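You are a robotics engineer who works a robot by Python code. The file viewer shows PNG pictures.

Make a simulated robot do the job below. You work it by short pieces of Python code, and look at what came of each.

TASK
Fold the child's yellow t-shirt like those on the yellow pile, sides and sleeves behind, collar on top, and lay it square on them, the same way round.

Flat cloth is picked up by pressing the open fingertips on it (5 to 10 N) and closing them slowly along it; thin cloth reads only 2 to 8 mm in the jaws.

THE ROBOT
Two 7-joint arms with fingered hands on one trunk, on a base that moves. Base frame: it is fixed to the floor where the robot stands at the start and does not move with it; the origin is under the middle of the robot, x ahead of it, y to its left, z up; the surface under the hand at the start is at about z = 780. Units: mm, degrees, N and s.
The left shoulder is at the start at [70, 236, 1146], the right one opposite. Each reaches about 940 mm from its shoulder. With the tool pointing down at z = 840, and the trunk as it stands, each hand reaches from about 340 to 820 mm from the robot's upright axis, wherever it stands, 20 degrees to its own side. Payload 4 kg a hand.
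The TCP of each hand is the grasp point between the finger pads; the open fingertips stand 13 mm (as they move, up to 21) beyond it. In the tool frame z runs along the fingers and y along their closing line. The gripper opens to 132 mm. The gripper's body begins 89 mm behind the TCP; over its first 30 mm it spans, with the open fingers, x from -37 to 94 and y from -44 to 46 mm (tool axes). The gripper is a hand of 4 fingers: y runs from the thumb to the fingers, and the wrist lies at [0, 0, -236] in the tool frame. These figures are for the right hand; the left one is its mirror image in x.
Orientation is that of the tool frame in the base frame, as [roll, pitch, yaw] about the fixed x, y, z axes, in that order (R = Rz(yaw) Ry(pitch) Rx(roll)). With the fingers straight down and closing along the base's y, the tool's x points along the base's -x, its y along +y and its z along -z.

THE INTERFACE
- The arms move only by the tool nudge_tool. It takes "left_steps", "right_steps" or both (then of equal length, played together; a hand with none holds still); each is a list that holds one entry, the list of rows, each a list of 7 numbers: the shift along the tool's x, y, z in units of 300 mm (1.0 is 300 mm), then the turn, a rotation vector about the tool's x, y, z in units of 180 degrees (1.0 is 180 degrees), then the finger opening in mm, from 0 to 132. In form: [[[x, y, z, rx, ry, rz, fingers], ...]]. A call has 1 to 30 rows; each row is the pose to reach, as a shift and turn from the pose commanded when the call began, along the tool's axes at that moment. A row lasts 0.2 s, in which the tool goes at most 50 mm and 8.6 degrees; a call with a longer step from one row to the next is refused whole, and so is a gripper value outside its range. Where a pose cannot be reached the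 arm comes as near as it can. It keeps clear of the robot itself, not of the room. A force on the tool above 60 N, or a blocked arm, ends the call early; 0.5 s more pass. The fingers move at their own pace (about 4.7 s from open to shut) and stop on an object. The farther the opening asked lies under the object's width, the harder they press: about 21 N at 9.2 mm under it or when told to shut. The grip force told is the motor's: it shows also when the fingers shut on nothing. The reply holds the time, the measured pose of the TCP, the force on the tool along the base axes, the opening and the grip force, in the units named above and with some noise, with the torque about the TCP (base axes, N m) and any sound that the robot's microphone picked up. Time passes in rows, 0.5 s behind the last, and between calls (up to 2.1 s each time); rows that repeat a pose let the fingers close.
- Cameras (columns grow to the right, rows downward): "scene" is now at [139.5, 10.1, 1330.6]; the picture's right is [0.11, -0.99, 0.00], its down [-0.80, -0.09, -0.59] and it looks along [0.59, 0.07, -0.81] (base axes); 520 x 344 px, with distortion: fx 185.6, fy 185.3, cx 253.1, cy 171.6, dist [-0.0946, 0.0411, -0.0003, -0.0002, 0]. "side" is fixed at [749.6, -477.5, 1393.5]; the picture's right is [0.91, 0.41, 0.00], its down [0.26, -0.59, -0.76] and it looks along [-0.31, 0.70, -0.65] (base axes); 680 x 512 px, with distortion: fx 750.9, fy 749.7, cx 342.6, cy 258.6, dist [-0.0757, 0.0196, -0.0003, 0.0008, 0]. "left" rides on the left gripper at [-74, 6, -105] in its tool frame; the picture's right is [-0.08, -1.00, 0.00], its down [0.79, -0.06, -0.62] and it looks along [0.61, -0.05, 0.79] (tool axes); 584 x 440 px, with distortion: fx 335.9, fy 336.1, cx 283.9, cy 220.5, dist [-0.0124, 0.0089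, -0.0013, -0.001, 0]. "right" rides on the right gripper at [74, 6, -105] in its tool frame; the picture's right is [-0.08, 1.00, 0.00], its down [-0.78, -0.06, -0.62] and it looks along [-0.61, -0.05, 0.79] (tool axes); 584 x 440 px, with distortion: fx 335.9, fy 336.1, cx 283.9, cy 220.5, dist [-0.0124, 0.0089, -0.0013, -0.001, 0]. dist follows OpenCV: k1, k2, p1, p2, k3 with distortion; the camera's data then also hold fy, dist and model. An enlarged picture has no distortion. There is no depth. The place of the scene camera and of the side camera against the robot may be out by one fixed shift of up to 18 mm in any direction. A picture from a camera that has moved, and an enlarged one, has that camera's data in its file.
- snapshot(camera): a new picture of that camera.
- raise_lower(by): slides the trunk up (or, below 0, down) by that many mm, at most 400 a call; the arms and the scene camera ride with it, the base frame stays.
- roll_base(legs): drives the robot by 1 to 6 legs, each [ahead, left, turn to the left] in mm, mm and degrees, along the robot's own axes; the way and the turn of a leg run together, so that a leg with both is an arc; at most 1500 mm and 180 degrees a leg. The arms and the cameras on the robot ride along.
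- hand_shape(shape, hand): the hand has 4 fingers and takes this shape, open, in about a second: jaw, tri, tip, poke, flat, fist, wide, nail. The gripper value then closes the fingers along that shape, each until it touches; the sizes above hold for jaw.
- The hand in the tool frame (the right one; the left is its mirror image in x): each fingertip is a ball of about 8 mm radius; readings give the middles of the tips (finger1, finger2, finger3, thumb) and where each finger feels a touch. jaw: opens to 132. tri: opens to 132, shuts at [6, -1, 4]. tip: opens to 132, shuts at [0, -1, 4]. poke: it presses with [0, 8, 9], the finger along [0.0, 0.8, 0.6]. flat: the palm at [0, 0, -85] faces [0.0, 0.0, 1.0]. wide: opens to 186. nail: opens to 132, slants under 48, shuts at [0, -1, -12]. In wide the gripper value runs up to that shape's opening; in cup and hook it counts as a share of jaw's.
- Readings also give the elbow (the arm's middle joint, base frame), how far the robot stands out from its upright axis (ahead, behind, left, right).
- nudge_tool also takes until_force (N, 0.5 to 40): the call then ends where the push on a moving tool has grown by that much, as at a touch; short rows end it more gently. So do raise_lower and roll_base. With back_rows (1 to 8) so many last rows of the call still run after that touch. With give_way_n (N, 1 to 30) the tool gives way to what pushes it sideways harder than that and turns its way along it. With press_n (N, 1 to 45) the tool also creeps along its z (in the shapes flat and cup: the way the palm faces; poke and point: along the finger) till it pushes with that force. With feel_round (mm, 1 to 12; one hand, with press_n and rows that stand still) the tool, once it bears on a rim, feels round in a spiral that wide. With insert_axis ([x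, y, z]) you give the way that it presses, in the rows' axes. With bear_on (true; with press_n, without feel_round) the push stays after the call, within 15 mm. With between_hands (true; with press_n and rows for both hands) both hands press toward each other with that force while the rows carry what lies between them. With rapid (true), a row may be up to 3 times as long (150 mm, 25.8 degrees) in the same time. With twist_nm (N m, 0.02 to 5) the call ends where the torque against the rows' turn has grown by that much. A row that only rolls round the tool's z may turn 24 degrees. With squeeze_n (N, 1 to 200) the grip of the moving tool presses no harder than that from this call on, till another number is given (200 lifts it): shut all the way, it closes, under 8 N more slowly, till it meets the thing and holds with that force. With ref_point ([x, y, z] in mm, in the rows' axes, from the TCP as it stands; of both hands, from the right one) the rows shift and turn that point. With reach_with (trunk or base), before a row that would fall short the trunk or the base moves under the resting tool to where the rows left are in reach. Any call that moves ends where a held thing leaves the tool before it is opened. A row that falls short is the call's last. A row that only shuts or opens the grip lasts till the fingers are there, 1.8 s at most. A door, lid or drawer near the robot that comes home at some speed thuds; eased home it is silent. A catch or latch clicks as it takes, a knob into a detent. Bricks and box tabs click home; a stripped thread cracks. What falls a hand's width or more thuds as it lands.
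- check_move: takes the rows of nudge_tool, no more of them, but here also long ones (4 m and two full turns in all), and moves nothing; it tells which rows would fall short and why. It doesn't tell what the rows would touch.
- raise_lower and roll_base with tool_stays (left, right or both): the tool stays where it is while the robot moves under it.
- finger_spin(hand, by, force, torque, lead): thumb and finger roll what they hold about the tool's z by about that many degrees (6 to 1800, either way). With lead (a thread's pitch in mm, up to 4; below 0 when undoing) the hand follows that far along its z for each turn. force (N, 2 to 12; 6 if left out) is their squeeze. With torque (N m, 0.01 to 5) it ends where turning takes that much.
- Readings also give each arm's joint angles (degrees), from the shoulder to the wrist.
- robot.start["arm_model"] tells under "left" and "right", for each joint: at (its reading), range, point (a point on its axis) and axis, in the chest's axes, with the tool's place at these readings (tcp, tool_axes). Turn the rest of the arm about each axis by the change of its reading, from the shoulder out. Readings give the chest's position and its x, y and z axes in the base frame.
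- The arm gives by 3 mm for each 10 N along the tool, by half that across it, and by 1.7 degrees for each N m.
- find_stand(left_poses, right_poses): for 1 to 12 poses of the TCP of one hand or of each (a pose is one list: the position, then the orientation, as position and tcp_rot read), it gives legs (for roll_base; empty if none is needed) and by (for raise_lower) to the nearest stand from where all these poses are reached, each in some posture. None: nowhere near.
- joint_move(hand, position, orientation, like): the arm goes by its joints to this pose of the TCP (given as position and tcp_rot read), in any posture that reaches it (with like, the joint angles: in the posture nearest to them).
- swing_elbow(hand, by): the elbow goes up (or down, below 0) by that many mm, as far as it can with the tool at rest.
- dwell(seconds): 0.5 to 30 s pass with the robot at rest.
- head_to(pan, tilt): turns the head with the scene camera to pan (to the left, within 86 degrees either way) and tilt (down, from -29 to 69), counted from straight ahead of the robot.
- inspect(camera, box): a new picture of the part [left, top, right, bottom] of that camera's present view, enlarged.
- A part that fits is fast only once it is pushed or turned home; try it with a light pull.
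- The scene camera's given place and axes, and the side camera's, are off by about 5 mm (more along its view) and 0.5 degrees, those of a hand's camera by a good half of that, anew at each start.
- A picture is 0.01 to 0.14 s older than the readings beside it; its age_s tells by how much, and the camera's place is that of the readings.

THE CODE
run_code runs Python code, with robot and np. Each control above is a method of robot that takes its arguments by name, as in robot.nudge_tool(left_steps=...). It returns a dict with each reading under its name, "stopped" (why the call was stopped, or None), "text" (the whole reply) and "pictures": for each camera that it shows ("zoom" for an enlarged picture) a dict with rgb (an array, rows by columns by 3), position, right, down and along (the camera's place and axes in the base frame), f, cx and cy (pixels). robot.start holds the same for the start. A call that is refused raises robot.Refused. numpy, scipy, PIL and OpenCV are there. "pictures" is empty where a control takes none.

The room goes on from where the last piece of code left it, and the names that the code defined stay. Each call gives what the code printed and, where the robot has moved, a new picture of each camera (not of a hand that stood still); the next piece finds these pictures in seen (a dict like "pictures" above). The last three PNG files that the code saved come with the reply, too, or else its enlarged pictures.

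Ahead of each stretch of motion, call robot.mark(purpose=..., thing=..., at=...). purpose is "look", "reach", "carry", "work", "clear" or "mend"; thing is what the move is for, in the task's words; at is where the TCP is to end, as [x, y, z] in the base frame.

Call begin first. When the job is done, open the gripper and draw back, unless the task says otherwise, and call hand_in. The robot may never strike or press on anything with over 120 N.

Request:
begin()

```text
The code runs in /workdir/runs/start0.
t: 0.0
left_position: [436.2, 215.3, 1007.6]
left_tcp_rot: [-179.9, 0.2, 179.5]
left_force: [0.0, 0.0, 0.0]
left_moment: [0.0, 0.0, 0.0]
left_gripper_width: 131.9
left_finger_force: 0.0
left_shape: jaw
left_fingertips: [[-23.0, 74.2, 4.6], [-0.3, 73.7, 5.0], [22.8, 74.1, 5.7], [0.3, -75.4, 3.9]]
left_joint angles: [143.7, 41.1, -124.3, 123.0, -72.5, 34.1, -105.2]
left_elbow: [249.3, 444.1, 1361.2]
right_position: [455.3, -167.2, 1104.4]
right_tcp_rot: [-179.6, -0.4, 179.9]
right_force: [0.0, 0.0, 0.0]
right_moment: [0.0, 0.0, 0.0]
right_gripper_width: 131.9
right_finger_force: 0.0
right_shape: jaw
right_fingertips: [[23.1, 74.5, 5.6], [0.3, 73.7, 5.6], [-23.4, 73.4, 4.9], [-0.4, -75.3, 3.5]]
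right_joint angles: [154.1, 26.9, -127.3, 109.6, -71.1, 51.0, 72.1]
right_elbow: [227.0, -371.1, 1426.9]
trunk travel left (down, up): [-626.0, 314.0]
robot x, y, heading: [-0.5, -1.5, -0.1]
stands out: [530.0, 290.0, 530.0, 450.0]
chest position: [3.4, 0.3, 1146.3]
chest axes: [[1.0, 0.0, -0.0029], [0.0, 1.0, -0.0003], [0.0029, 0.0003, 1.0]]
head pan, tilt: [6.5, 53.7]
at 0 s; pictures: scene, right, left, side
```

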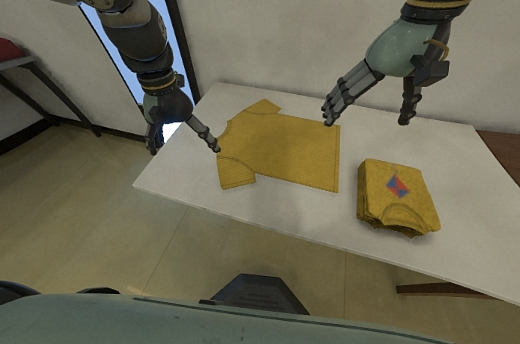

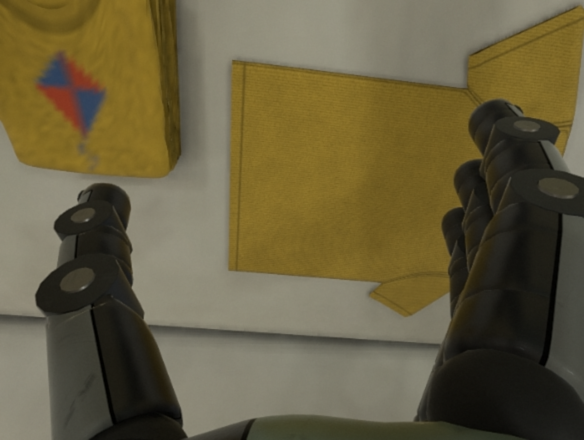

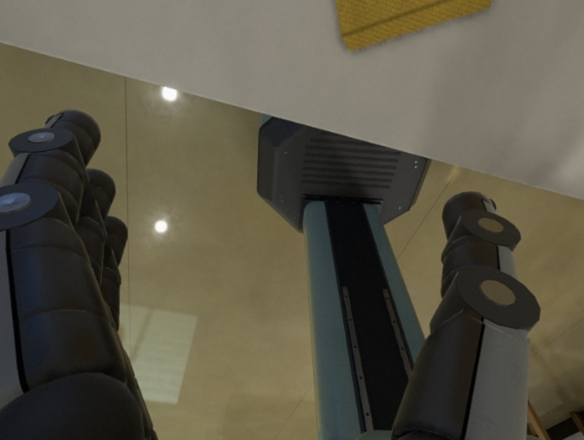

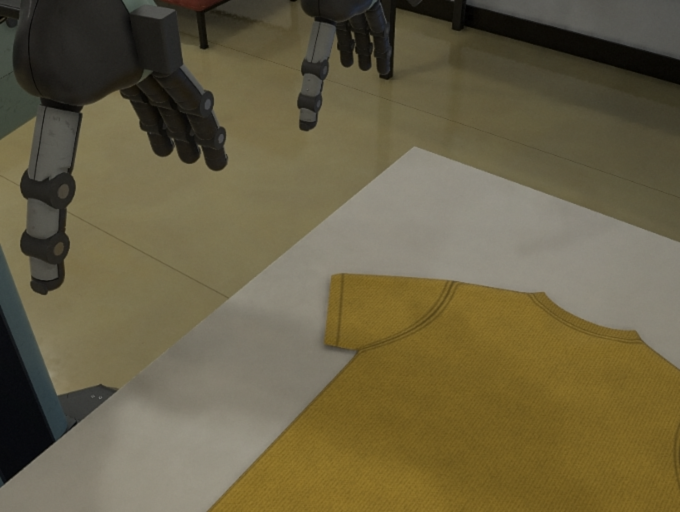

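```python
import pickle, json
print(robot.start.keys())
for k,v in robot.start['pictures'].items():
    print(k,{a:b for a,b in v.items() if a!='rgb'})
print(robot.start['arm_model'])
r=robot.inspect(camera='scene',box=[335,140,455,250])
z1=r['pictures']['zoom'];print({a:b for a,b in z1.items() if a!='rgb'}, z1['rgb'].shape)
r=robot.inspect(camera='scene',box=[200,85,360,205])
z2=r['pictures']['zoom'];print({a:b for a,b in z2.items() if a!='rgb'}, z2['rgb'].shape)
r=robot.inspect(camera='right',box=[0,0,240,200])
z3=r['pictures']['zoom']
```

```text
dict_keys(['stopped', 'text', 't', 'left_position', 'left_tcp_rot', 'left_force', 'left_moment', 'left_gripper_width', 'left_finger_force', 'left_shape', 'left_fingertips', 'left_joint angles', 'left_elbow', 'right_position', 'right_tcp_rot', 'right_force', 'right_moment', 'right_gripper_width', 'right_finger_force', 'right_shape', 'right_fingertips', 'right_joint angles', 'right_elbow', 'trunk travel left (down, up)', 'robot x, y, heading', 'stands out', 'chest position', 'chest axes', 'head pan, tilt', 'pictures', 'arm_model'])
scene {'position': array([ 139.5,   10.1, 1330.6]), 'right': array([ 0.113 , -0.9936,  0.    ]), 'down': array([-0.8029, -0.0913, -0.589 ]), 'along': array([ 0.5853,  0.0666, -0.8081]), 'f': 185.6, 'cx': 253.1, 'cy': 171.6, 'fy': 185.3, 'dist': array([-0.0946,  0.0411, -0.0003, -0.0002,  0.    ]), 'model': 'radial', 'age_s': 0.11}
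right {'position': array([ 381.6, -160.8, 1211.5]), 'right': array([ 0.078 ,  0.997 , -0.0069]), 'down': array([ 0.7887, -0.0575,  0.612 ]), 'along': array([ 0.6097, -0.0532, -0.7908]), 'f': 335.9, 'cx': 283.9, 'cy': 220.5, 'fy': 336.1, 'dist': array([-0.0124,  0.0089, -0.0013, -0.001 ,  0.    ]), 'model': 'radial', 'age_s': 0.122}
left {'position': array([ 510.5,  220.3, 1113.5]), 'right': array([ 0.0701, -0.9975,  0.0021]), 'down': array([-0.7878, -0.0542,  0.6134]), 'along': array([-0.6118, -0.0446, -0.7897]), 'f': 335.9, 'cx': 283.9, 'cy': 220.5, 'fy': 336.1, 'dist': array([-0.0124,  0.0089, -0.0013, -0.001 ,  0.    ]), 'model': 'radial', 'age_s': 0.124}
side {'position': array([ 749.6, -477.5, 1393.5]), 'right': array([0.9124, 0.4092, 0.    ]), 'down': array([ 0.2645, -0.5897, -0.7631]), 'along': array([-0.3123,  0.6963, -0.6463]), 'f': 750.9, 'cx': 342.6, 'cy': 258.6, 'fy': 749.7, 'dist': array([-0.0757,  0.0196, -0.0003,  0.0008,  0.    ]), 'model': 'radial', 'age_s': 0.129}
{'left': {'at': [143.73, 41.11, -124.31, 123.03, -72.53, 34.13, -105.21], 'range': [[-66.0, 170.0], [-23.0, 147.0], [-147.0, 147.0], [2.0, 144.0], [-84.0, 84.0], [-115.0, 115.0], [-172.0, 172.0]], 'point': [[66.6, 161.9, 0.5], [66.6, 235.1, 0.6], [112.9, 303.6, 64.0], [245.2, 443.9, 215.4], [384.5, 204.0, 165.3], [427.7, 215.0, 100.7], [428.3, 214.9, 45.7]], 'axis': [[0.0, -1.0, -0.0003], [-0.8079, -0.0002, 0.5893], [-0.444, -0.6573, -0.609], [0.449, 0.425, -0.786], [-0.7949, -0.2117, -0.5685], [-0.2544, 0.9671, -0.0044], [-0.0099, 0.0019, 0.9999]], 'slides': [False, False, False, False, False, False, False], 'tcp': [430.1, 214.6, -135.6], 'tool_axes': [[-0.9999, 0.0081, -0.0099], [0.0081, 1.0, -0.0019], [0.0099, -0.0019, -0.9999]]}, 'right': {'at': [154.11, 26.94, -127.3, 109.55, -71.05, 50.97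, 72.06], 'range': [[-66.0, 170.0], [-23.0, 147.0], [-147.0, 147.0], [2.0, 144.0], [-84.0, 84.0], [-115.0, 115.0], [-172.0, 172.0]], 'point': [[66.6, -162.7, 0.4], [66.6, -235.9, 0.4], [107.0, -283.1, 84.1], [223.1, -371.1, 281.3], [391.1, -147.3, 246.7], [449.0, -166.5, 197.4], [448.9, -166.9, 142.4]], 'axis': [[0.0, -1.0, -0.0003], [0.9009, 0.0002, -0.434], [0.3869, -0.4533, 0.803], [-0.5975, 0.5401, 0.5928], [0.5997, -0.1899, 0.7774], [0.3095, 0.9509, -0.0065], [-0.0011, -0.0065, -1.0]], 'slides': [False, False, False, False, False, False, False], 'tcp': [448.7, -168.1, -39.0], 'tool_axes': [[-1.0, 0.0015, 0.0011], [0.0015, 1.0, -0.0065], [-0.0011, -0.0065, -1.0]]}}
{'position': array([ 139.5,   10.1, 1330.6]), 'right': array([ 0.113 , -0.9936,  0.    ]), 'down': array([-0.8029, -0.0913, -0.589 ]), 'along': array([ 0.5853,  0.0666, -0.8081]), 'f': 553.7, 'cx': -182.7, 'cy': 99.4, 'age_s': 0.11} (347, 520, 3)
{'position': array([ 139.5,   10.1, 1330.6]), 'right': array([ 0.113 , -0.9936,  0.    ]), 'down': array([-0.8029, -0.0913, -0.589 ]), 'along': array([ 0.5853,  0.0666, -0.8081]), 'f': 514.5, 'cx': 180.7, 'cy': 250.8, 'age_s': 0.11} (347, 520, 3)
at 0 s; pictures: 002_zoom.png, 003_zoom.png, 004_zoom.png
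```

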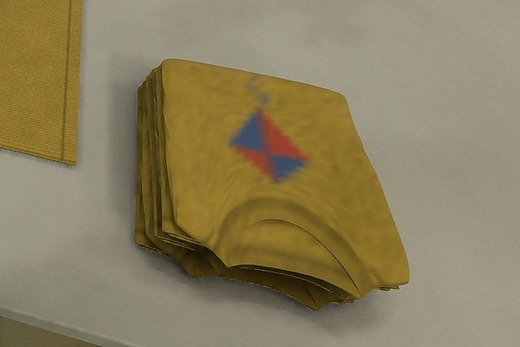

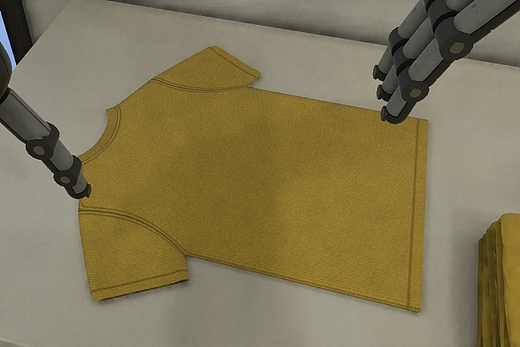

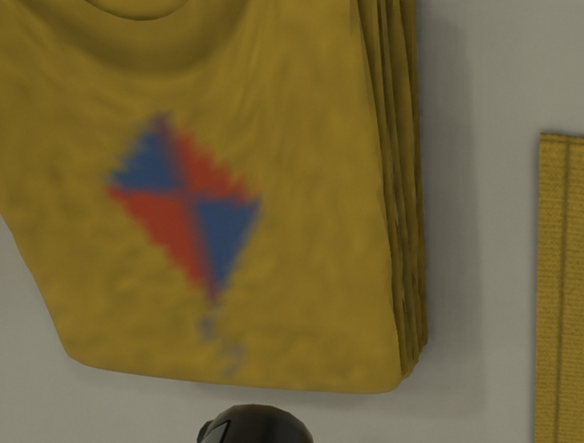

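```python
import cv2
from PIL import Image
from scipy.spatial.transform import Rotation as Rot
def proj(c,P):
    P=np.asarray(P,float); d=P-np.array(c['position'])
    x=d@np.array(c['right']); y=d@np.array(c['down']); z=d@np.array(c['along'])
    x=x/z;y=y/z
    if 'dist' in c and c.get('dist') is not None:
        k1,k2,p1,p2,k3=c['dist']; r2=x*x+y*y
        rad=1+k1*r2+k2*r2**2+k3*r2**3
        x,y=x*rad+2*p1*x*y+p2*(r2+2*x*x), y*rad+p1*(r2+2*y*y)+2*p2*x*y
    u=c['f']*x+c['cx']; v=c.get('fy',c['f'])*y+c['cy']
    u=np.where(z>0,u,-1e4)
    return np.stack([u,v],-1)
def ray(c,uv):
    K=np.array([[c['f'],0,c['cx']],[0,c.get('fy',c['f']),c['cy']],[0,0,1]],float)
    D=np.array(c['dist'],float) if c.get('dist') is not None else np.zeros(5)
    p=cv2.undistortPointsIter(np.array([[uv]],float),K,D,None,None,(3,100,1e-9))[0,0]
    d=p[0]*np.array(c['right'])+p[1]*np.array(c['down'])+np.array(c['along'])
    return np.array(c['position'],float),d/np.linalg.norm(d)
def onz(c,uv,z=780):
    o,d=ray(c,uv); return o+d*(z-o[2])/d[2]
def tri(obs):
    A=np.zeros((3,3));b=np.zeros(3)
    for c,uv in obs:
        o,d=ray(c,uv);M=np.eye(3)-np.outer(d,d);A+=M;b+=M@o
    P=np.linalg.solve(A,b)
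    return P,[np.round(proj(c,P)-uv,1) for c,uv in obs]
def ortho(c,z=780,xr=(250,850),yr=(-550,350),s=1.2,grid=50):
    xs=np.arange(xr[1],xr[0],-1/s); ys=np.arange(yr[1],yr[0],-1/s)
    X,Y=np.meshgrid(xs,ys,indexing='ij')
    uv=proj(c,np.stack([X,Y,np.full_like(X,z)],-1)).astype(np.float32)
    im=cv2.remap(np.ascontiguousarray(c['rgb']),uv[...,0],uv[...,1],cv2.INTER_CUBIC)
    if grid:
        ov=im.copy()
        for x in np.arange(np.ceil(xr[0]/grid)*grid,xr[1],grid):
            r=int((xr[1]-x)*s); cv2.line(ov,(0,r),(im.shape[1],r),(0,255,255),1)
        for y in np.arange(np.ceil(yr[0]/grid)*grid,yr[1],grid):
            r=int((yr[1]-y)*s); cv2.line(ov,(r,0),(r,im.shape[0]),(0,255,255),1)
        im=cv2.addWeighted(im,0.78,ov,0.22,0)
        for x in np.arange(np.ceil(xr[0]/grid)*grid,xr[1],grid):
            cv2.putText(im,str(int(x)),(2,int((xr[1]-x)*s)),0,0.4,(255,255,255),1)
        for y in np.arange(np.ceil(yr[0]/grid)*grid,yr[1],grid):
            cv2.putText(im,str(int(y)),(int((yr[1]-y)*s),12),0,0.4,(255,255,255),1)
    return im
def save(im,n): Image.fromarray(im).save(n)
S0=robot.start['pictures']
save(ortho(S0['scene']),'o_scene.png');save(ortho(S0['right']),'o_right.png');save(ortho(S0['side']),'o_side.png')
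```

```text
at 0 s; pictures: o_scene.png, o_right.png, o_side.png
```

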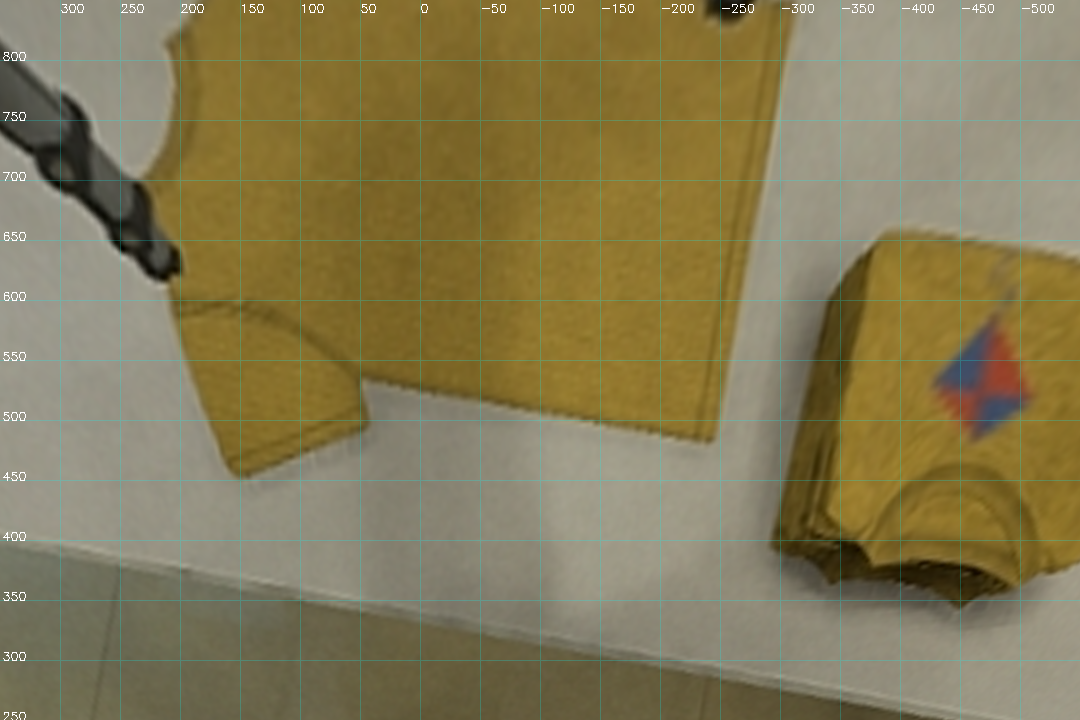

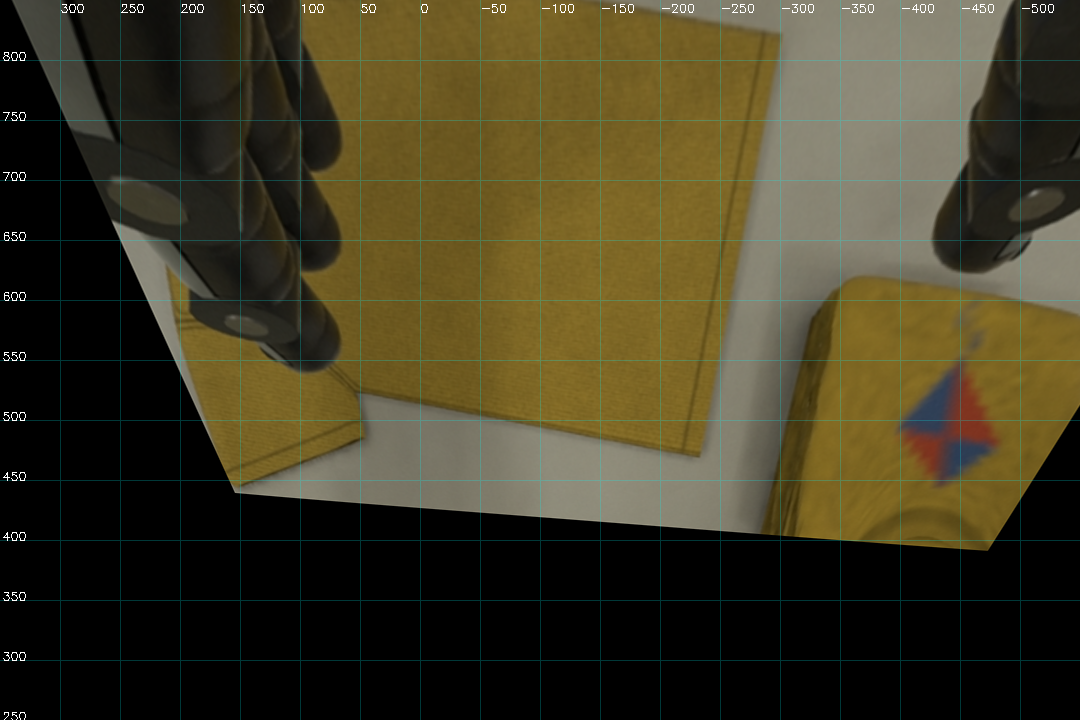

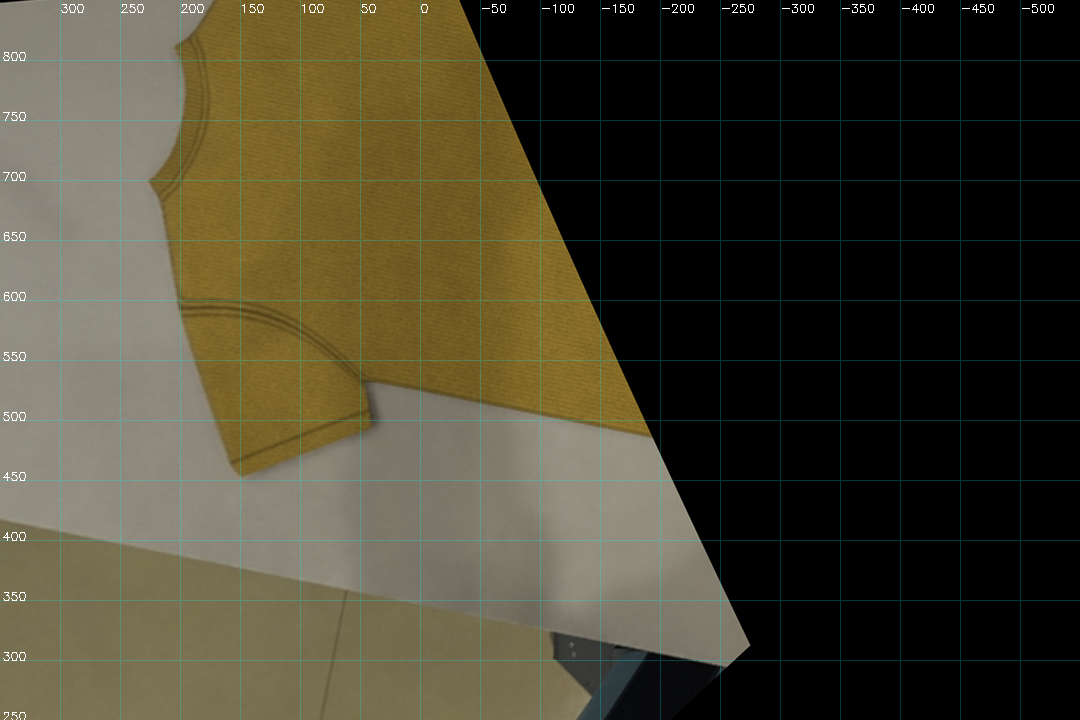

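```python
save(ortho(z2,xr=(350,1120),yr=(-400,330),s=1.3),'o_scene.png')
save(ortho(S0['right'],xr=(350,1120),yr=(-600,330),s=1.1),'o_right.png')
save(ortho(S0['scene'],xr=(100,1300),yr=(-1200,600),s=0.6,grid=100),'o_all.png')
```

```text
at 0 s; pictures: o_scene.png, o_right.png, o_all.png
```

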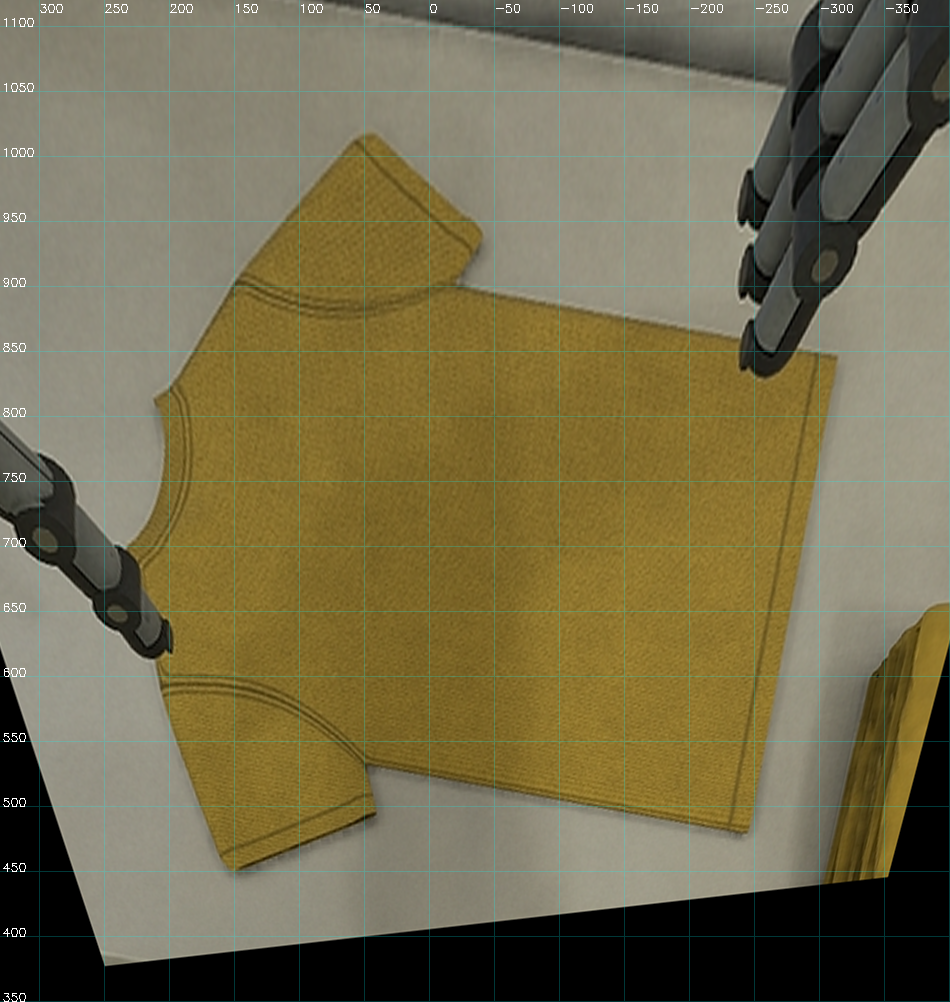

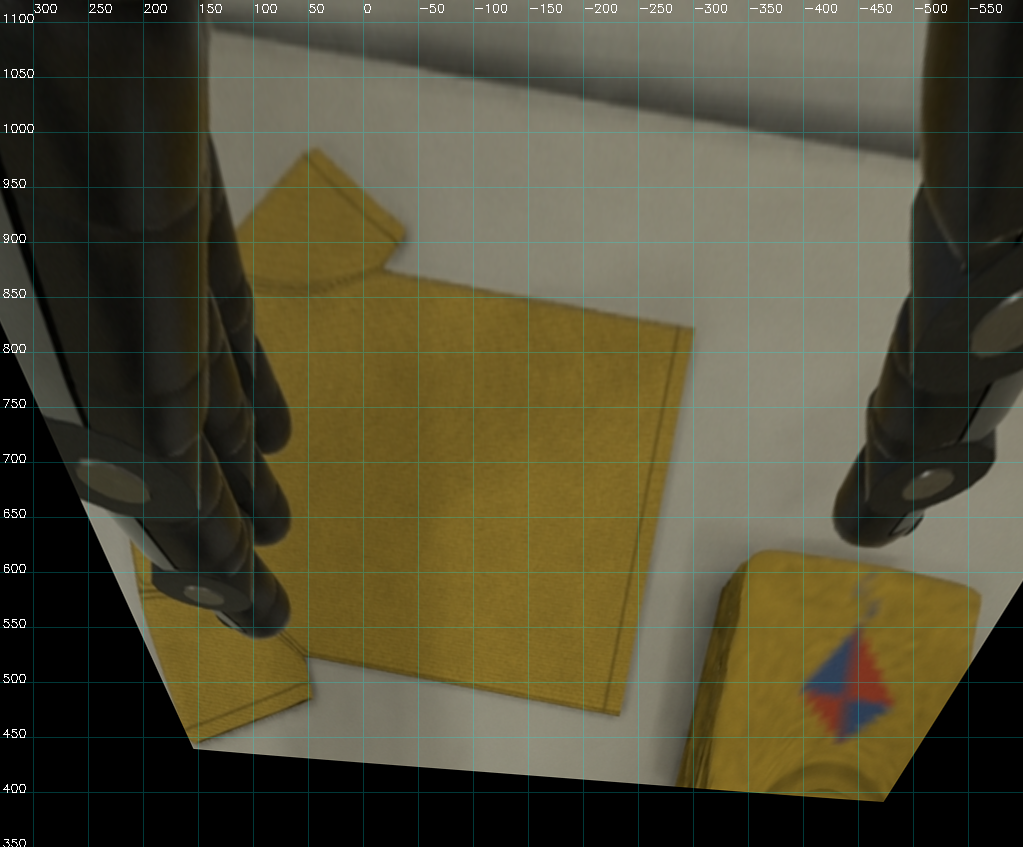

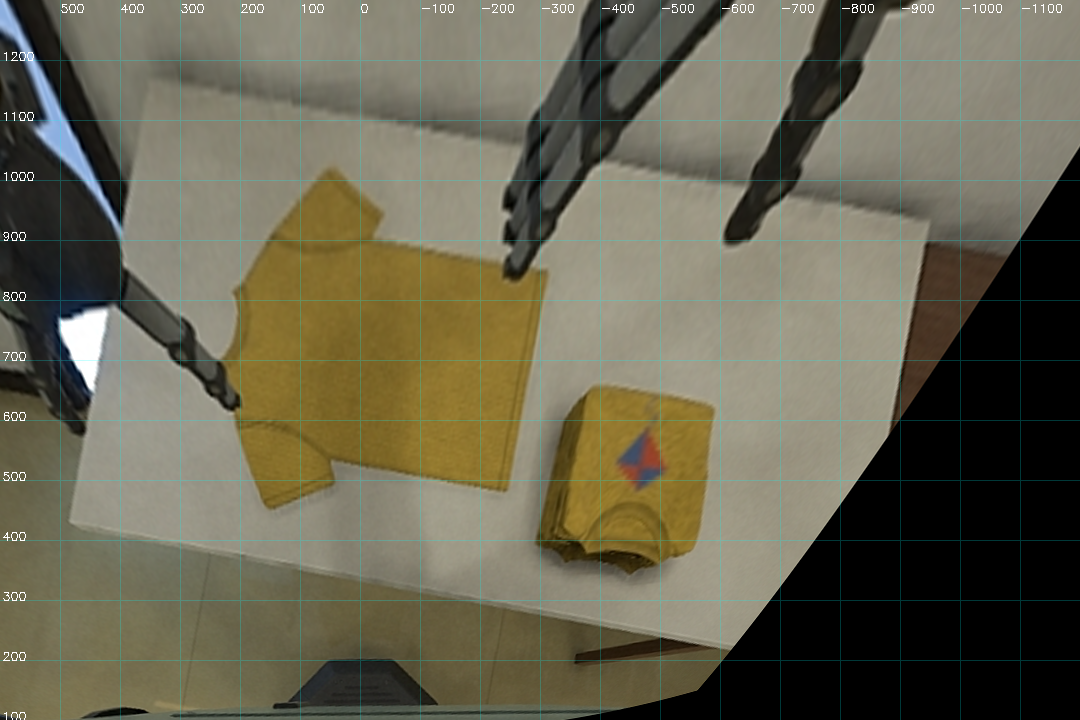

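```python
zp1=robot.inspect(camera='scene',box=[350,190,445,250])['pictures']['zoom']
zs1=robot.inspect(camera='side',box=[300,250,480,380])['pictures']['zoom']
zs2=robot.inspect(camera='side',box=[500,260,680,390])['pictures']['zoom']
```

```text
at 0 s; pictures: 005_zoom.png, 006_zoom.png, 007_zoom.png
```

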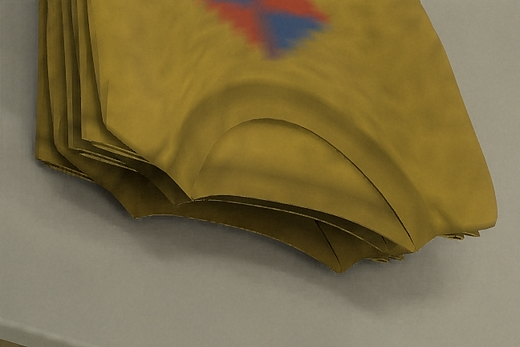

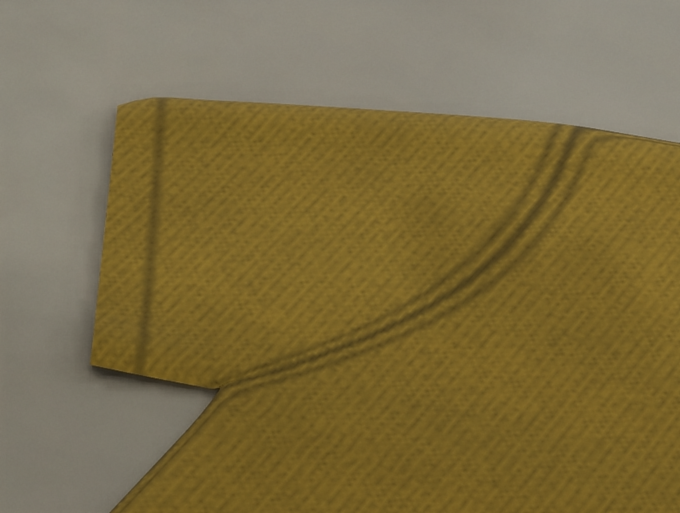

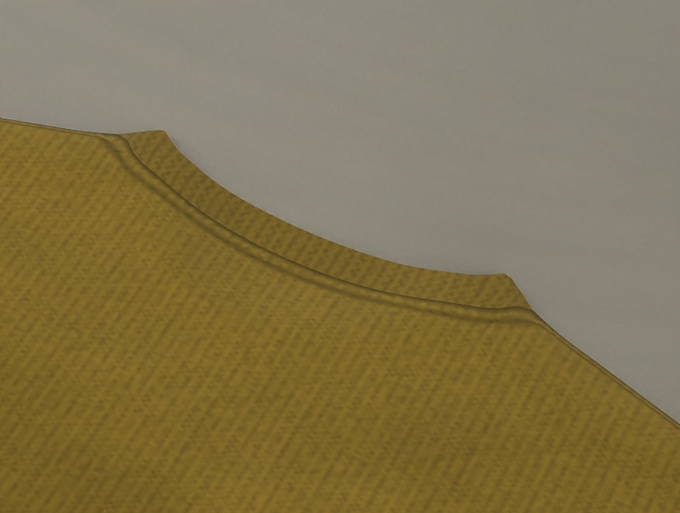

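```python
zl1=robot.inspect(camera='left',box=[320,0,510,120])['pictures']['zoom']
zr1=robot.inspect(camera='right',box=[200,30,500,330])['pictures']['zoom']
zr2=robot.inspect(camera='right',box=[440,0,584,130])['pictures']['zoom']
```

```text
at 0 s; pictures: 008_zoom.png, 009_zoom.png, 010_zoom.png
```

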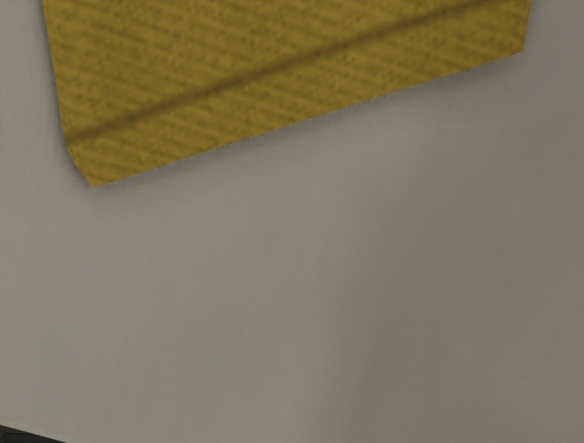

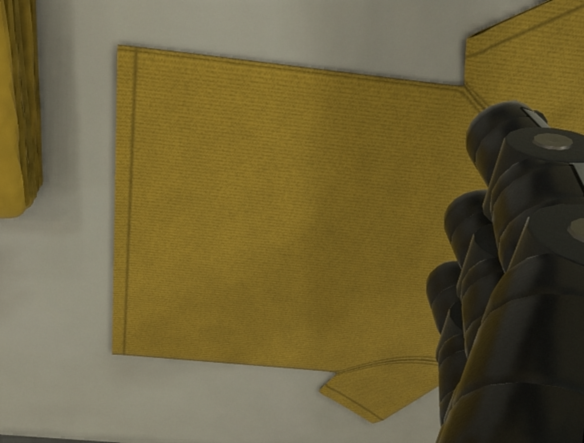

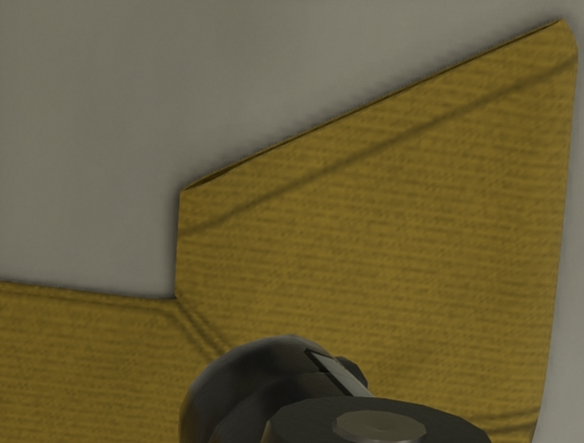

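```python
np.set_printoptions(precision=1,suppress=True,linewidth=160)
F={
'slvN_top':[(zl1,(93,186)),(zr2,(561,19)),(zs1,(119,105)),(z2,(96,301))],
'slvN_bot':[(zl1,(524,50)),(zr2,(181,191)),(zs1,(91,366)),(z2,(188,279))],
'pitN':[(zr2,(175,298)),(zs1,(219,388)),(z2,(187,255)),(zr1,(464,86))],
'hemN':[(zr1,(118,45)),(z2,(420,312))],
'hemF':[(zr1,(112,353)),(z2,(428,120))],
'pitF':[(zr1,(336,372)),(z2,(250,87))],
'slvF_bot':[(zr1,(319,391)),(z2,(262,75))],
'slvF_top':[(zr1,(376,423)),(z2,(214,45))],
'colF':[(zs2,(507,274)),(z2,(106,109))],
'colN':[(zs2,(164,130))],
'kite_c':[(z3,(187,193)),(z1,(268,152))],
'kite_top':[(z3,(161,114)),(z1,(277,183))],
'kite_l':[(z3,(260,202)),(z1,(229,144))],
'kite_r':[(z3,(106,190)),(z1,(309,160))],
'pile_farL':[(z3,(397,390)),(z1,(164,60))],
'pile_farR':[(z3,(70,358)),(z1,(344,96))],
}
for k,o in F.items():
    print(k,[onz(c,uv,783)[:2] for c,uv in o], tri(o) if len(o)>1 else '')
print(tri(F['slvN_top'][:2]),tri(F['slvN_bot'][:2]))
```

```text
slvN_top [array([450.5, 155.7]), array([444.1, 151.6]), array([455. , 146.2]), array([448.5, 150.1])] (array([449.3, 153.8, 776.9]), [array([2.1, 0.4]), array([-13.3,  16.5]), array([-5.9, -4.8]), array([-2.1,  1.6])])
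slvN_bot [array([492.1,  44.6]), array([485.8,  45.2]), array([496.1,  37.5]), array([493.3,  41.1])] (array([491.7,  43.1, 779.8]), [array([-1.1,  1. ]), array([-14.2,  16.6]), array([-5.4, -9.9]), array([-1.8,  2.2])])
pitN [array([522. ,  52.2]), array([534. ,  44.9]), array([530.3,  46.3]), array([523. ,  52.4])] (array([527.5,  51. , 779.6]), [array([-11.,  13.]), array([-12.1, -12.8]), array([-3.9,  2.8]), array([-4.6,  4.4])])
hemN [array([ 469.4, -231.6]), array([ 477.7, -243.3])] (array([ 462.6, -229.1,  809.7]), [array([-2.8, -1.8]), array([-1.9, -1.2])])
hemF [array([ 817.9, -299.5]), array([ 841.3, -312.4])] (array([ 761. , -278.7,  842.5]), [array([2.1, 2.3]), array([1.3, 1.9])])
pitF [array([872.5, -19.9]), array([895. , -23.6])] (array([855.1, -23.9, 805.3]), [array([2.1, 4.3]), array([0.8, 3.5])])
slvF_bot [array([908.4, -38.6]), array([931.3, -43.3])] (array([887.8, -42.4, 806.6]), [array([1.9, 4.2]), array([0.7, 3.4])])
slvF_top [array([983.4,  46.4]), array([1013.5,   47.2])] (array([974.7,  43.9, 798.4]), [array([2.3, 5.6]), array([0.6, 4.6])])
colF [array([811.3, 201.5]), array([809.6, 210.2])] (array([812.8, 210.1, 778. ]), [array([ 4.7, -5.6]), array([0.8, 1.2])])
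colN [array([700.7, 223.2])] 
kite_c [array([ 484.8, -434.8]), array([ 520.4, -465.8])] (array([ 463.1, -387.3,  866.2]), [array([-13.8,  -2.7]), array([-6.9, -1.2])])
kite_top [array([ 444.7, -429.9]), array([ 480.1, -461.2])] (array([ 431.1, -385.9,  862.8]), [array([-15.9,  -3.5]), array([-7.7, -1.4])])
kite_l [array([ 492.7, -395.9]), array([ 526.5, -424.8])] (array([ 470.1, -355.7,  864.2]), [array([-10.7,  -2.8]), array([-5.3, -1.3])])
kite_r [array([ 479.7, -479.5]), array([ 514.6, -508.1])] (array([ 460.4, -426.6,  862.2]), [array([-14.2,  -1.7]), array([-7.1, -0.7])])
pile_farL [array([ 617.9, -353.9]), array([ 649.2, -382.3])] (array([ 566.8, -315.6,  873. ]), [array([-5. , -2.1]), array([-2.5, -1.2])])
pile_farR [array([ 578.9, -558.5]), array([ 614.4, -587.5])] (array([ 539.3, -486.6,  868.4]), [array([-13.8,   0.5]), array([-7.5,  0.1])])
(array([447.1, 155.2, 776.8]), [array([-3.9,  8. ]), array([-5.9,  8.1])]) (array([489.1,  45. , 781.8]), [array([-8.4, 12.2]), array([-4.3,  9.5])])
at 0 s; pictures: none, as the robot has not moved
```

```python
from scipy.optimize import least_squares
def camname(c):
    for k in S0:
        if np.allclose(S0[k]['position'],c['position']): return k
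def corr(c,p):
    R=Rot.from_rotvec(np.radians(p[3:])).as_matrix()
    d=dict(c); d['position']=np.array(c['position'])+p[:3]
    for a in('right','down','along'): d[a]=R@np.array(c[a])
    return d
F2=dict(F); F2.pop('colN')
F2['tabcorner']=[(S0['side'],(415,146.5)),(S0['scene'],(132.5,185.5))]
F2['shN']=[(zs1,(572,125)),(z2,(79,210))]
names=['scene','side','left','right']; keys=list(F2)
def res(x):
    cp={n:x[6*i:6*i+6] for i,n in enumerate(names)}; P=x[24:].reshape(-1,3); r=[]
    for n in names:
        r+=list(cp[n][:3]/(9 if n in('scene','side') else 3.5))+list(cp[n][3:]/0.4)
    for k,p in zip(keys,P):
        for c,uv in F2[k]:
            sg=max(0.7,c['f']/500)*(3 if k.startswith('pile') else 1.5 if k.startswith('kite') else 1)
            r+=list((proj(corr(c,cp[camname(c)]),p)-uv)/sg)
        if not k.startswith(('kite','pile')): r.append((p[2]-(780 if k=='tabcorner' else 784))/2)
    return np.array(r)
x0=np.r_[np.zeros(24),np.concatenate([tri(F2[k])[0] for k in keys])]
sol=least_squares(res,x0); print(sol.cost)
CP={n:sol.x[6*i:6*i+6] for i,n in enumerate(names)}
for n in names: print(n,CP[n][:3],np.round(CP[n][3:],2).tolist())
PT=dict(zip(keys,sol.x[24:].reshape(-1,3)))
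PT['colN']=onz(corr(zs2,CP['side']),(164,130),784)
for k in PT: print(k,PT[k])
```

```text
7.963392459533566
scene [ 5.3  5.7 -5.2] [0.32, 0.25, -0.33]
side [-2.7  7.7  1.1] [0.12, 0.04, 0.26]
left [-1.2 -0.5 -1.5] [0.05, 0.1, 0.02]
right [ 0.8 -1.5  3.9] [0.16, -0.39, -0.04]
slvN_top [448.9 155.5 782.8]
slvN_bot [490.6  46.4 784.8]
pitN [527.6  53.5 784.6]
hemN [ 473.8 -232.5  783.8]
hemF [ 827.7 -301.6  783.9]
pitF [884.  -18.4 784.1]
slvF_bot [920.1 -37.7 784.2]
slvF_top [999.3  49.9 783.9]
colF [805.  212.5 783.6]
kite_c [ 475.2 -401.5  840. ]
kite_top [ 440.1 -397.4  839.6]
kite_l [ 483.1 -369.   836.6]
kite_r [ 471.3 -441.7  837.7]
pile_farL [ 597.3 -335.2  831. ]
pile_farR [ 559.1 -512.4  836.8]
tabcorner [434.3 486.2 779.1]
shN [586.9 207.4 784.6]
colN [694.2 233.7 784. ]
at 0 s; pictures: none, as the robot has not moved
```

```python
TH=np.radians(-11.3); EU=np.array([np.cos(TH),np.sin(TH),0]); EV=np.array([-np.sin(TH),np.cos(TH),0]); EZ=np.array([0,0,1.])
def W(u,v,z): return u*EU+v*EV+z*EZ
def T(p): p=np.asarray(p,float); return np.array([p@EU,p@EV,p[2]])
for k in PT: print(k,T(PT[k]))
def orthoT(c,z=784,ur=(330,1050),vr=(-500,450),s=1.1,grid=50):
    us=np.arange(ur[1],ur[0],-1/s); vs=np.arange(vr[1],vr[0],-1/s)
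    U,V=np.meshgrid(us,vs,indexing='ij')
    P=U[...,None]*EU+V[...,None]*EV+z*EZ
    uv=proj(c,P).astype(np.float32)
    im=cv2.remap(np.ascontiguousarray(c['rgb']),uv[...,0],uv[...,1],cv2.INTER_CUBIC)
    im=np.clip(im.astype(float)*1.25,0,255).astype(np.uint8)
    if grid:
        ov=im.copy()
        for x in np.arange(np.ceil(ur[0]/grid)*grid,ur[1],grid):
            r=int(round((ur[1]-x)*s)); cv2.line(ov,(0,r),(im.shape[1],r),(0,255,255),1)
        for y in np.arange(np.ceil(vr[0]/grid)*grid,vr[1],grid):
            r=int(round((vr[1]-y)*s)); cv2.line(ov,(r,0),(r,im.shape[0]),(0,255,255),1)
        im=cv2.addWeighted(im,0.75,ov,0.25,0)
        for x in np.arange(np.ceil(ur[0]/grid)*grid,ur[1],grid):
            cv2.putText(im,str(int(x)),(2,int((ur[1]-x)*s)),0,0.4,(0,0,255),1)
        for y in np.arange(np.ceil(vr[0]/grid)*grid,vr[1],grid):
            cv2.putText(im,str(int(y)),(int((vr[1]-y)*s),12),0,0.4,(0,0,255),1)
    return im
save(orthoT(corr(z1,CP['scene']),838,(370,720),(-470,-150),2.6,grid=20),'a.png')
save(orthoT(corr(S0['right'],CP['right']),838,(370,720),(-470,-150),2.6,grid=20),'b.png')
save(orthoT(corr(S0['scene'],CP['scene']),784,(250,1150),(-800,650),0.8),'c.png')
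```

```text
slvN_top [409.7 240.4 782.8]
slvN_bot [472.  141.6 784.8]
pitN [506.9 155.9 784.6]
hemN [ 510.2 -135.1  783.8]
hemF [ 870.7 -133.6  783.9]
pitF [870.5 155.2 784.1]
slvF_bot [909.6 143.3 784.2]
slvF_top [970.1 244.7 783.9]
colF [747.7 366.2 783.6]
kite_c [ 544.7 -300.6  840. ]
kite_top [ 509.5 -303.5  839.6]
kite_l [ 546.1 -267.2  836.6]
kite_r [ 548.7 -340.8  837.7]
pile_farL [ 651.4 -211.6  831. ]
pile_farR [ 648.7 -392.9  836.8]
tabcorner [330.6 561.8 779.1]
shN [534.9 318.4 784.6]
colN [635.  365.1 784. ]
at 0 s; pictures: a.png, b.png, c.png
```

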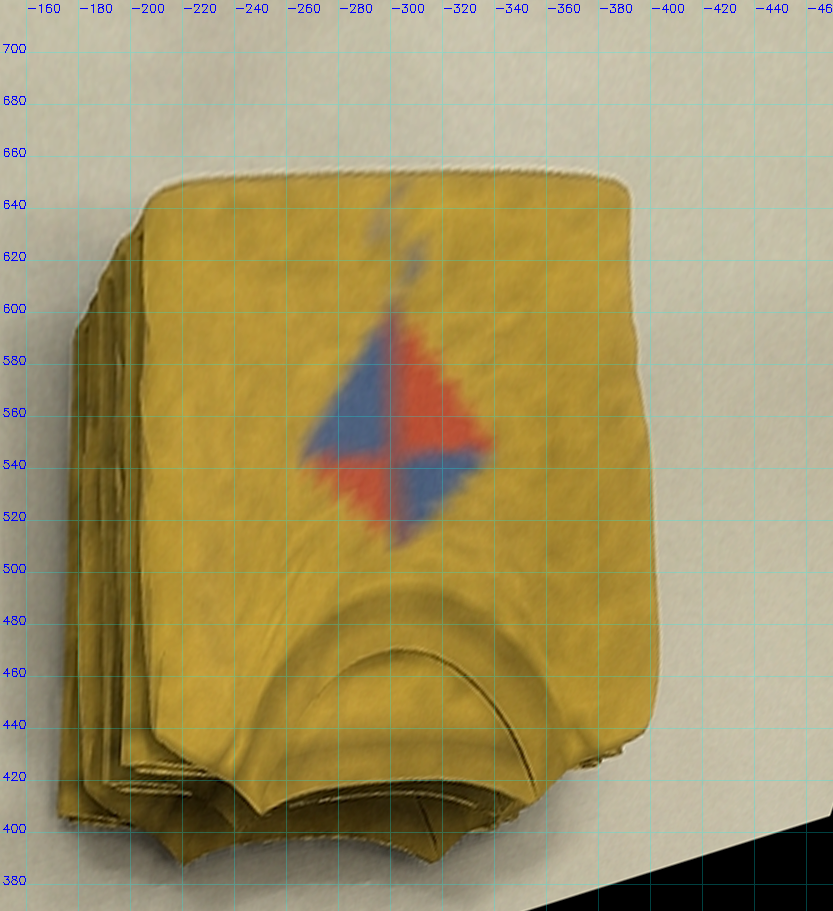

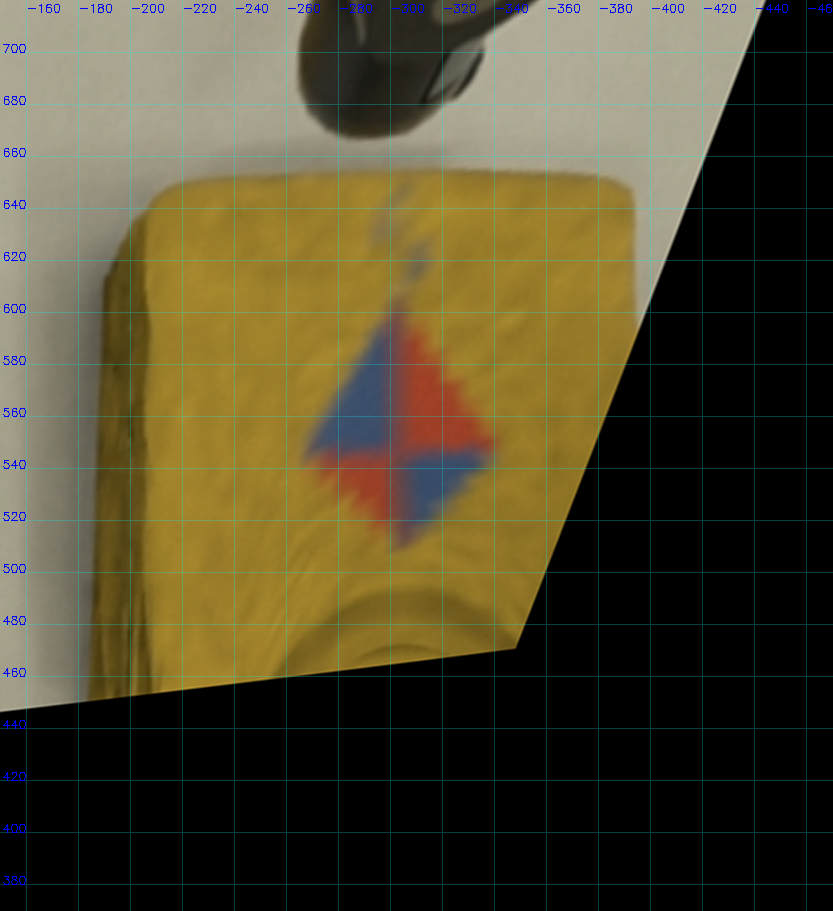

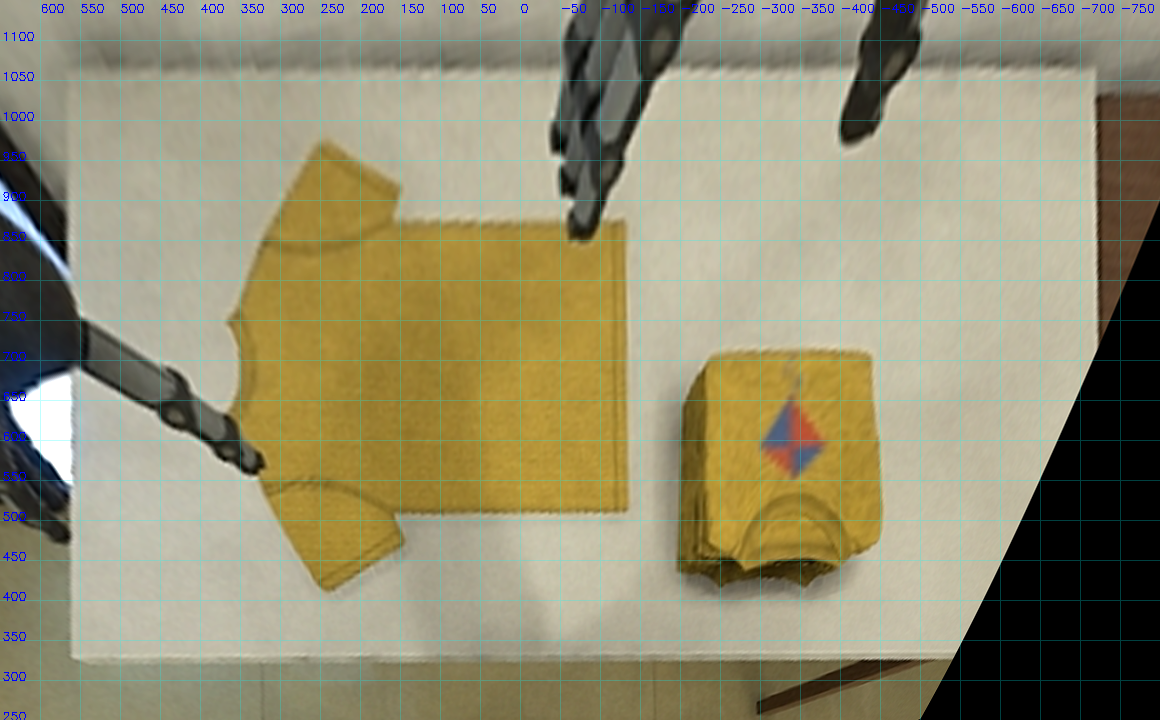

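```python
AM=robot.start['arm_model']
def fk(h,q):
    m=AM[h]; R=np.eye(3); t=np.zeros(3); el=None
    for i in range(7):
        a=np.array(m['axis'][i]); a=a/np.linalg.norm(a); p=np.array(m['point'][i])
        if i==3: el=R@p+t
        Ri=Rot.from_rotvec(a*np.radians(q[i]-m['at'][i])).as_matrix()
        t=R@(p-Ri@p)+t; R=R@Ri
    return R@np.array(m['tcp'])+t, R@np.array(m['tool_axes']).T, el
def ik(h,p,Rm,q0=None):
    m=AM[h]; q0=np.array(m['at'] if q0 is None else q0,float); rg=np.array(m['range'])
    def f(q):
        P,R,_=fk(h,q); return np.r_[P-p,300*Rot.from_matrix(R@Rm.T).as_rotvec(),0.01*(q-q0)]
    s=least_squares(f,np.clip(q0,rg[:,0]+3.1,rg[:,1]-3.1),bounds=(rg[:,0]+3,rg[:,1]-3))
    return s.x,np.linalg.norm(s.fun[:6])
def Rdown(ydir_deg,lean=None):
    # tool y points at ydir_deg (in table axes, 0=+u, 90=+v), z down; lean = rotvec (deg, table axes) applied after
    a=np.radians(ydir_deg); y=np.array([np.cos(a),np.sin(a),0]); z=np.array([0,0,-1.]); R=np.c_[np.cross(y,z),y,z]
    if lean is not None: R=Rot.from_rotvec(np.radians(lean)).as_matrix()@R
    return R
RT=np.c_[EU,EV,EZ]
def test(h,uvz,Rt,stand,q0=None):
    su,sv,sh,sz=stand; Rb=Rot.from_euler('z',sh,degrees=True).as_matrix()
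    p=Rb.T@(np.array(uvz,float)-[su,sv,sz])-[3.4,0,0]
    return ik(h,p,Rb.T@Rt,q0)
for stand in [(100,60,0,1146),(150,60,0,1146),(170,60,0,1146),(150,60,0,1080)]:
    print(stand)
    for h,p in [('left',(450,230,800)),('left',(935,235,800)),('right',(535,-105,800)),('right',(845,-105,800)),('left',(593,230,950))]:
        q,e=test(h,p,Rdown(180),stand); print('  ',h,p,q,round(e,1))
def pose6(uvz,Rt): return list(W(*uvz))+list(Rot.from_matrix(RT@Rt).as_euler('xyz',degrees=True))
print(robot.find_stand(left_poses=[pose6((450,230,800),Rdown(180)),pose6((935,235,800),Rdown(180))],right_poses=[pose6((535,-105,800),Rdown(180)),pose6((845,-105,800),Rdown(180))]))
print(robot.find_stand(left_poses=[pose6((450,230,800),Rdown(180)),pose6((740,235,800),Rdown(180))],right_poses=[pose6((535,-105,800),Rdown(180)),pose6((660,-105,800),Rdown(180))]))
for uv in [(305,200),(380,205),(275,118),(262,122)]:
    print(uv,[onz(S0['left'],uv,z) for z in (200,300)])
print([onz(S0['side'],(62,432),z) for z in (200,300)],[onz(S0['side'],(0,250),z) for z in (600,700,800)])
```

```text
(100, 60, 0, 1146)
   left (450, 230, 800) [ 114.2   35.4 -126.8  137.7  -60.8   -2.     5.3] 0.0
   left (935, 235, 800) [  91.2   -2.6 -144.    19.5  -52.6   46.3  -46.8] 77.9
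   right (535, -105, 800) [ 124.3   23.  -142.8  122.6  -43.1    9.    -1.7] 0.0
   right (845, -105, 800) [  92.9   -4.2 -144.    23.2  -61.8   49.   -49.8] 16.4
   left (593, 230, 950) [ 126.6   32.9 -118.4  110.7  -72.7   25.9  -15.9] 0.0
(150, 60, 0, 1146)
   left (450, 230, 800) [  93.2   40.7 -103.6  141.   -81.    -4.9    9.4] 20.3
   left (935, 235, 800) [  92.1   -3.  -144.    21.5  -57.8   47.9  -49.1] 43.1
   right (535, -105, 800) [ 124.    25.9 -140.   131.7  -46.1    3.4    3.4] 0.0
   right (845, -105, 800) [ 103.6    3.9 -144.    52.   -51.4   41.7  -33.7] 0.0
   left (593, 230, 950) [ 130.    36.3 -118.1  122.   -70.9   25.4   -8. ] 0.0
(170, 60, 0, 1146)
   left (450, 230, 800) [  92.4   39.2 -104.   141.   -81.    -4.5   10.9] 34.3
   left (935, 235, 800) [  92.5   -3.2 -144.    22.3  -59.9   48.5  -50. ] 29.3
   right (535, -105, 800) [ 123.5   26.7 -138.9  135.2  -47.4    1.2    5.8] 0.0
   right (845, -105, 800) [ 107.     6.7 -144.    61.5  -48.5   38.1  -28.9] 0.0
   left (593, 230, 950) [ 131.4   37.4 -118.   126.3  -70.1   25.4   -4.7] 0.0
(150, 60, 0, 1080)
   left (450, 230, 800) [ 105.3   40.5 -100.7  141.   -81.    11.1    9.9] 35.6
   left (935, 235, 800) [  98.6   -2.8 -144.    24.   -62.8   50.7  -51.5] 42.9
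   right (535, -105, 800) [ 133.4   29.3 -135.7  134.5  -50.2   13.3    4.6] 0.0
   right (845, -105, 800) [ 110.5    4.  -144.    54.2  -55.2   46.   -35.1] 0.0
   left (593, 230, 950) [ 136.8   35.8 -115.3  118.8  -75.9   34.5  -11.2] 0.0
{'stopped': None, 'text': 'legs: [[375.0, 75.0, 0.0], [0.0, 0.0, -15.0]]\nby: 200.0', 'legs': [[375.0, 75.0, 0.0], [0.0, 0.0, -15.0]], 'by': 200.0, 'pictures': {}}
{'stopped': None, 'text': 'legs: [[150.0, -75.0, 0.0]]\nby: 0.0', 'legs': [[150.0, -75.0, 0.0]], 'by': 0.0, 'pictures': {}}
(305, 200) [array([-107.4,  105.5,  200. ]), array([-39.7, 118. , 300. ])]
(380, 205) [array([-110.2, -146.3,  200. ]), array([ -42.3, -106.1,  300. ])]
(275, 118) [array([161.3, 218.7, 200. ]), array([199.5, 218.9, 300. ])]
(262, 122) [array([147.2, 254.4, 200. ]), array([187. , 250.7, 300. ])]
[array([-112.7,  104.4,  200. ]), array([-40.5,  55.6, 300. ])] [array([-169.9,  161.5,  600. ]), array([-54. ,  80.9, 700. ]), array([ 61.9,   0.4, 800. ])]
at 0 s; pictures: scene, side
```

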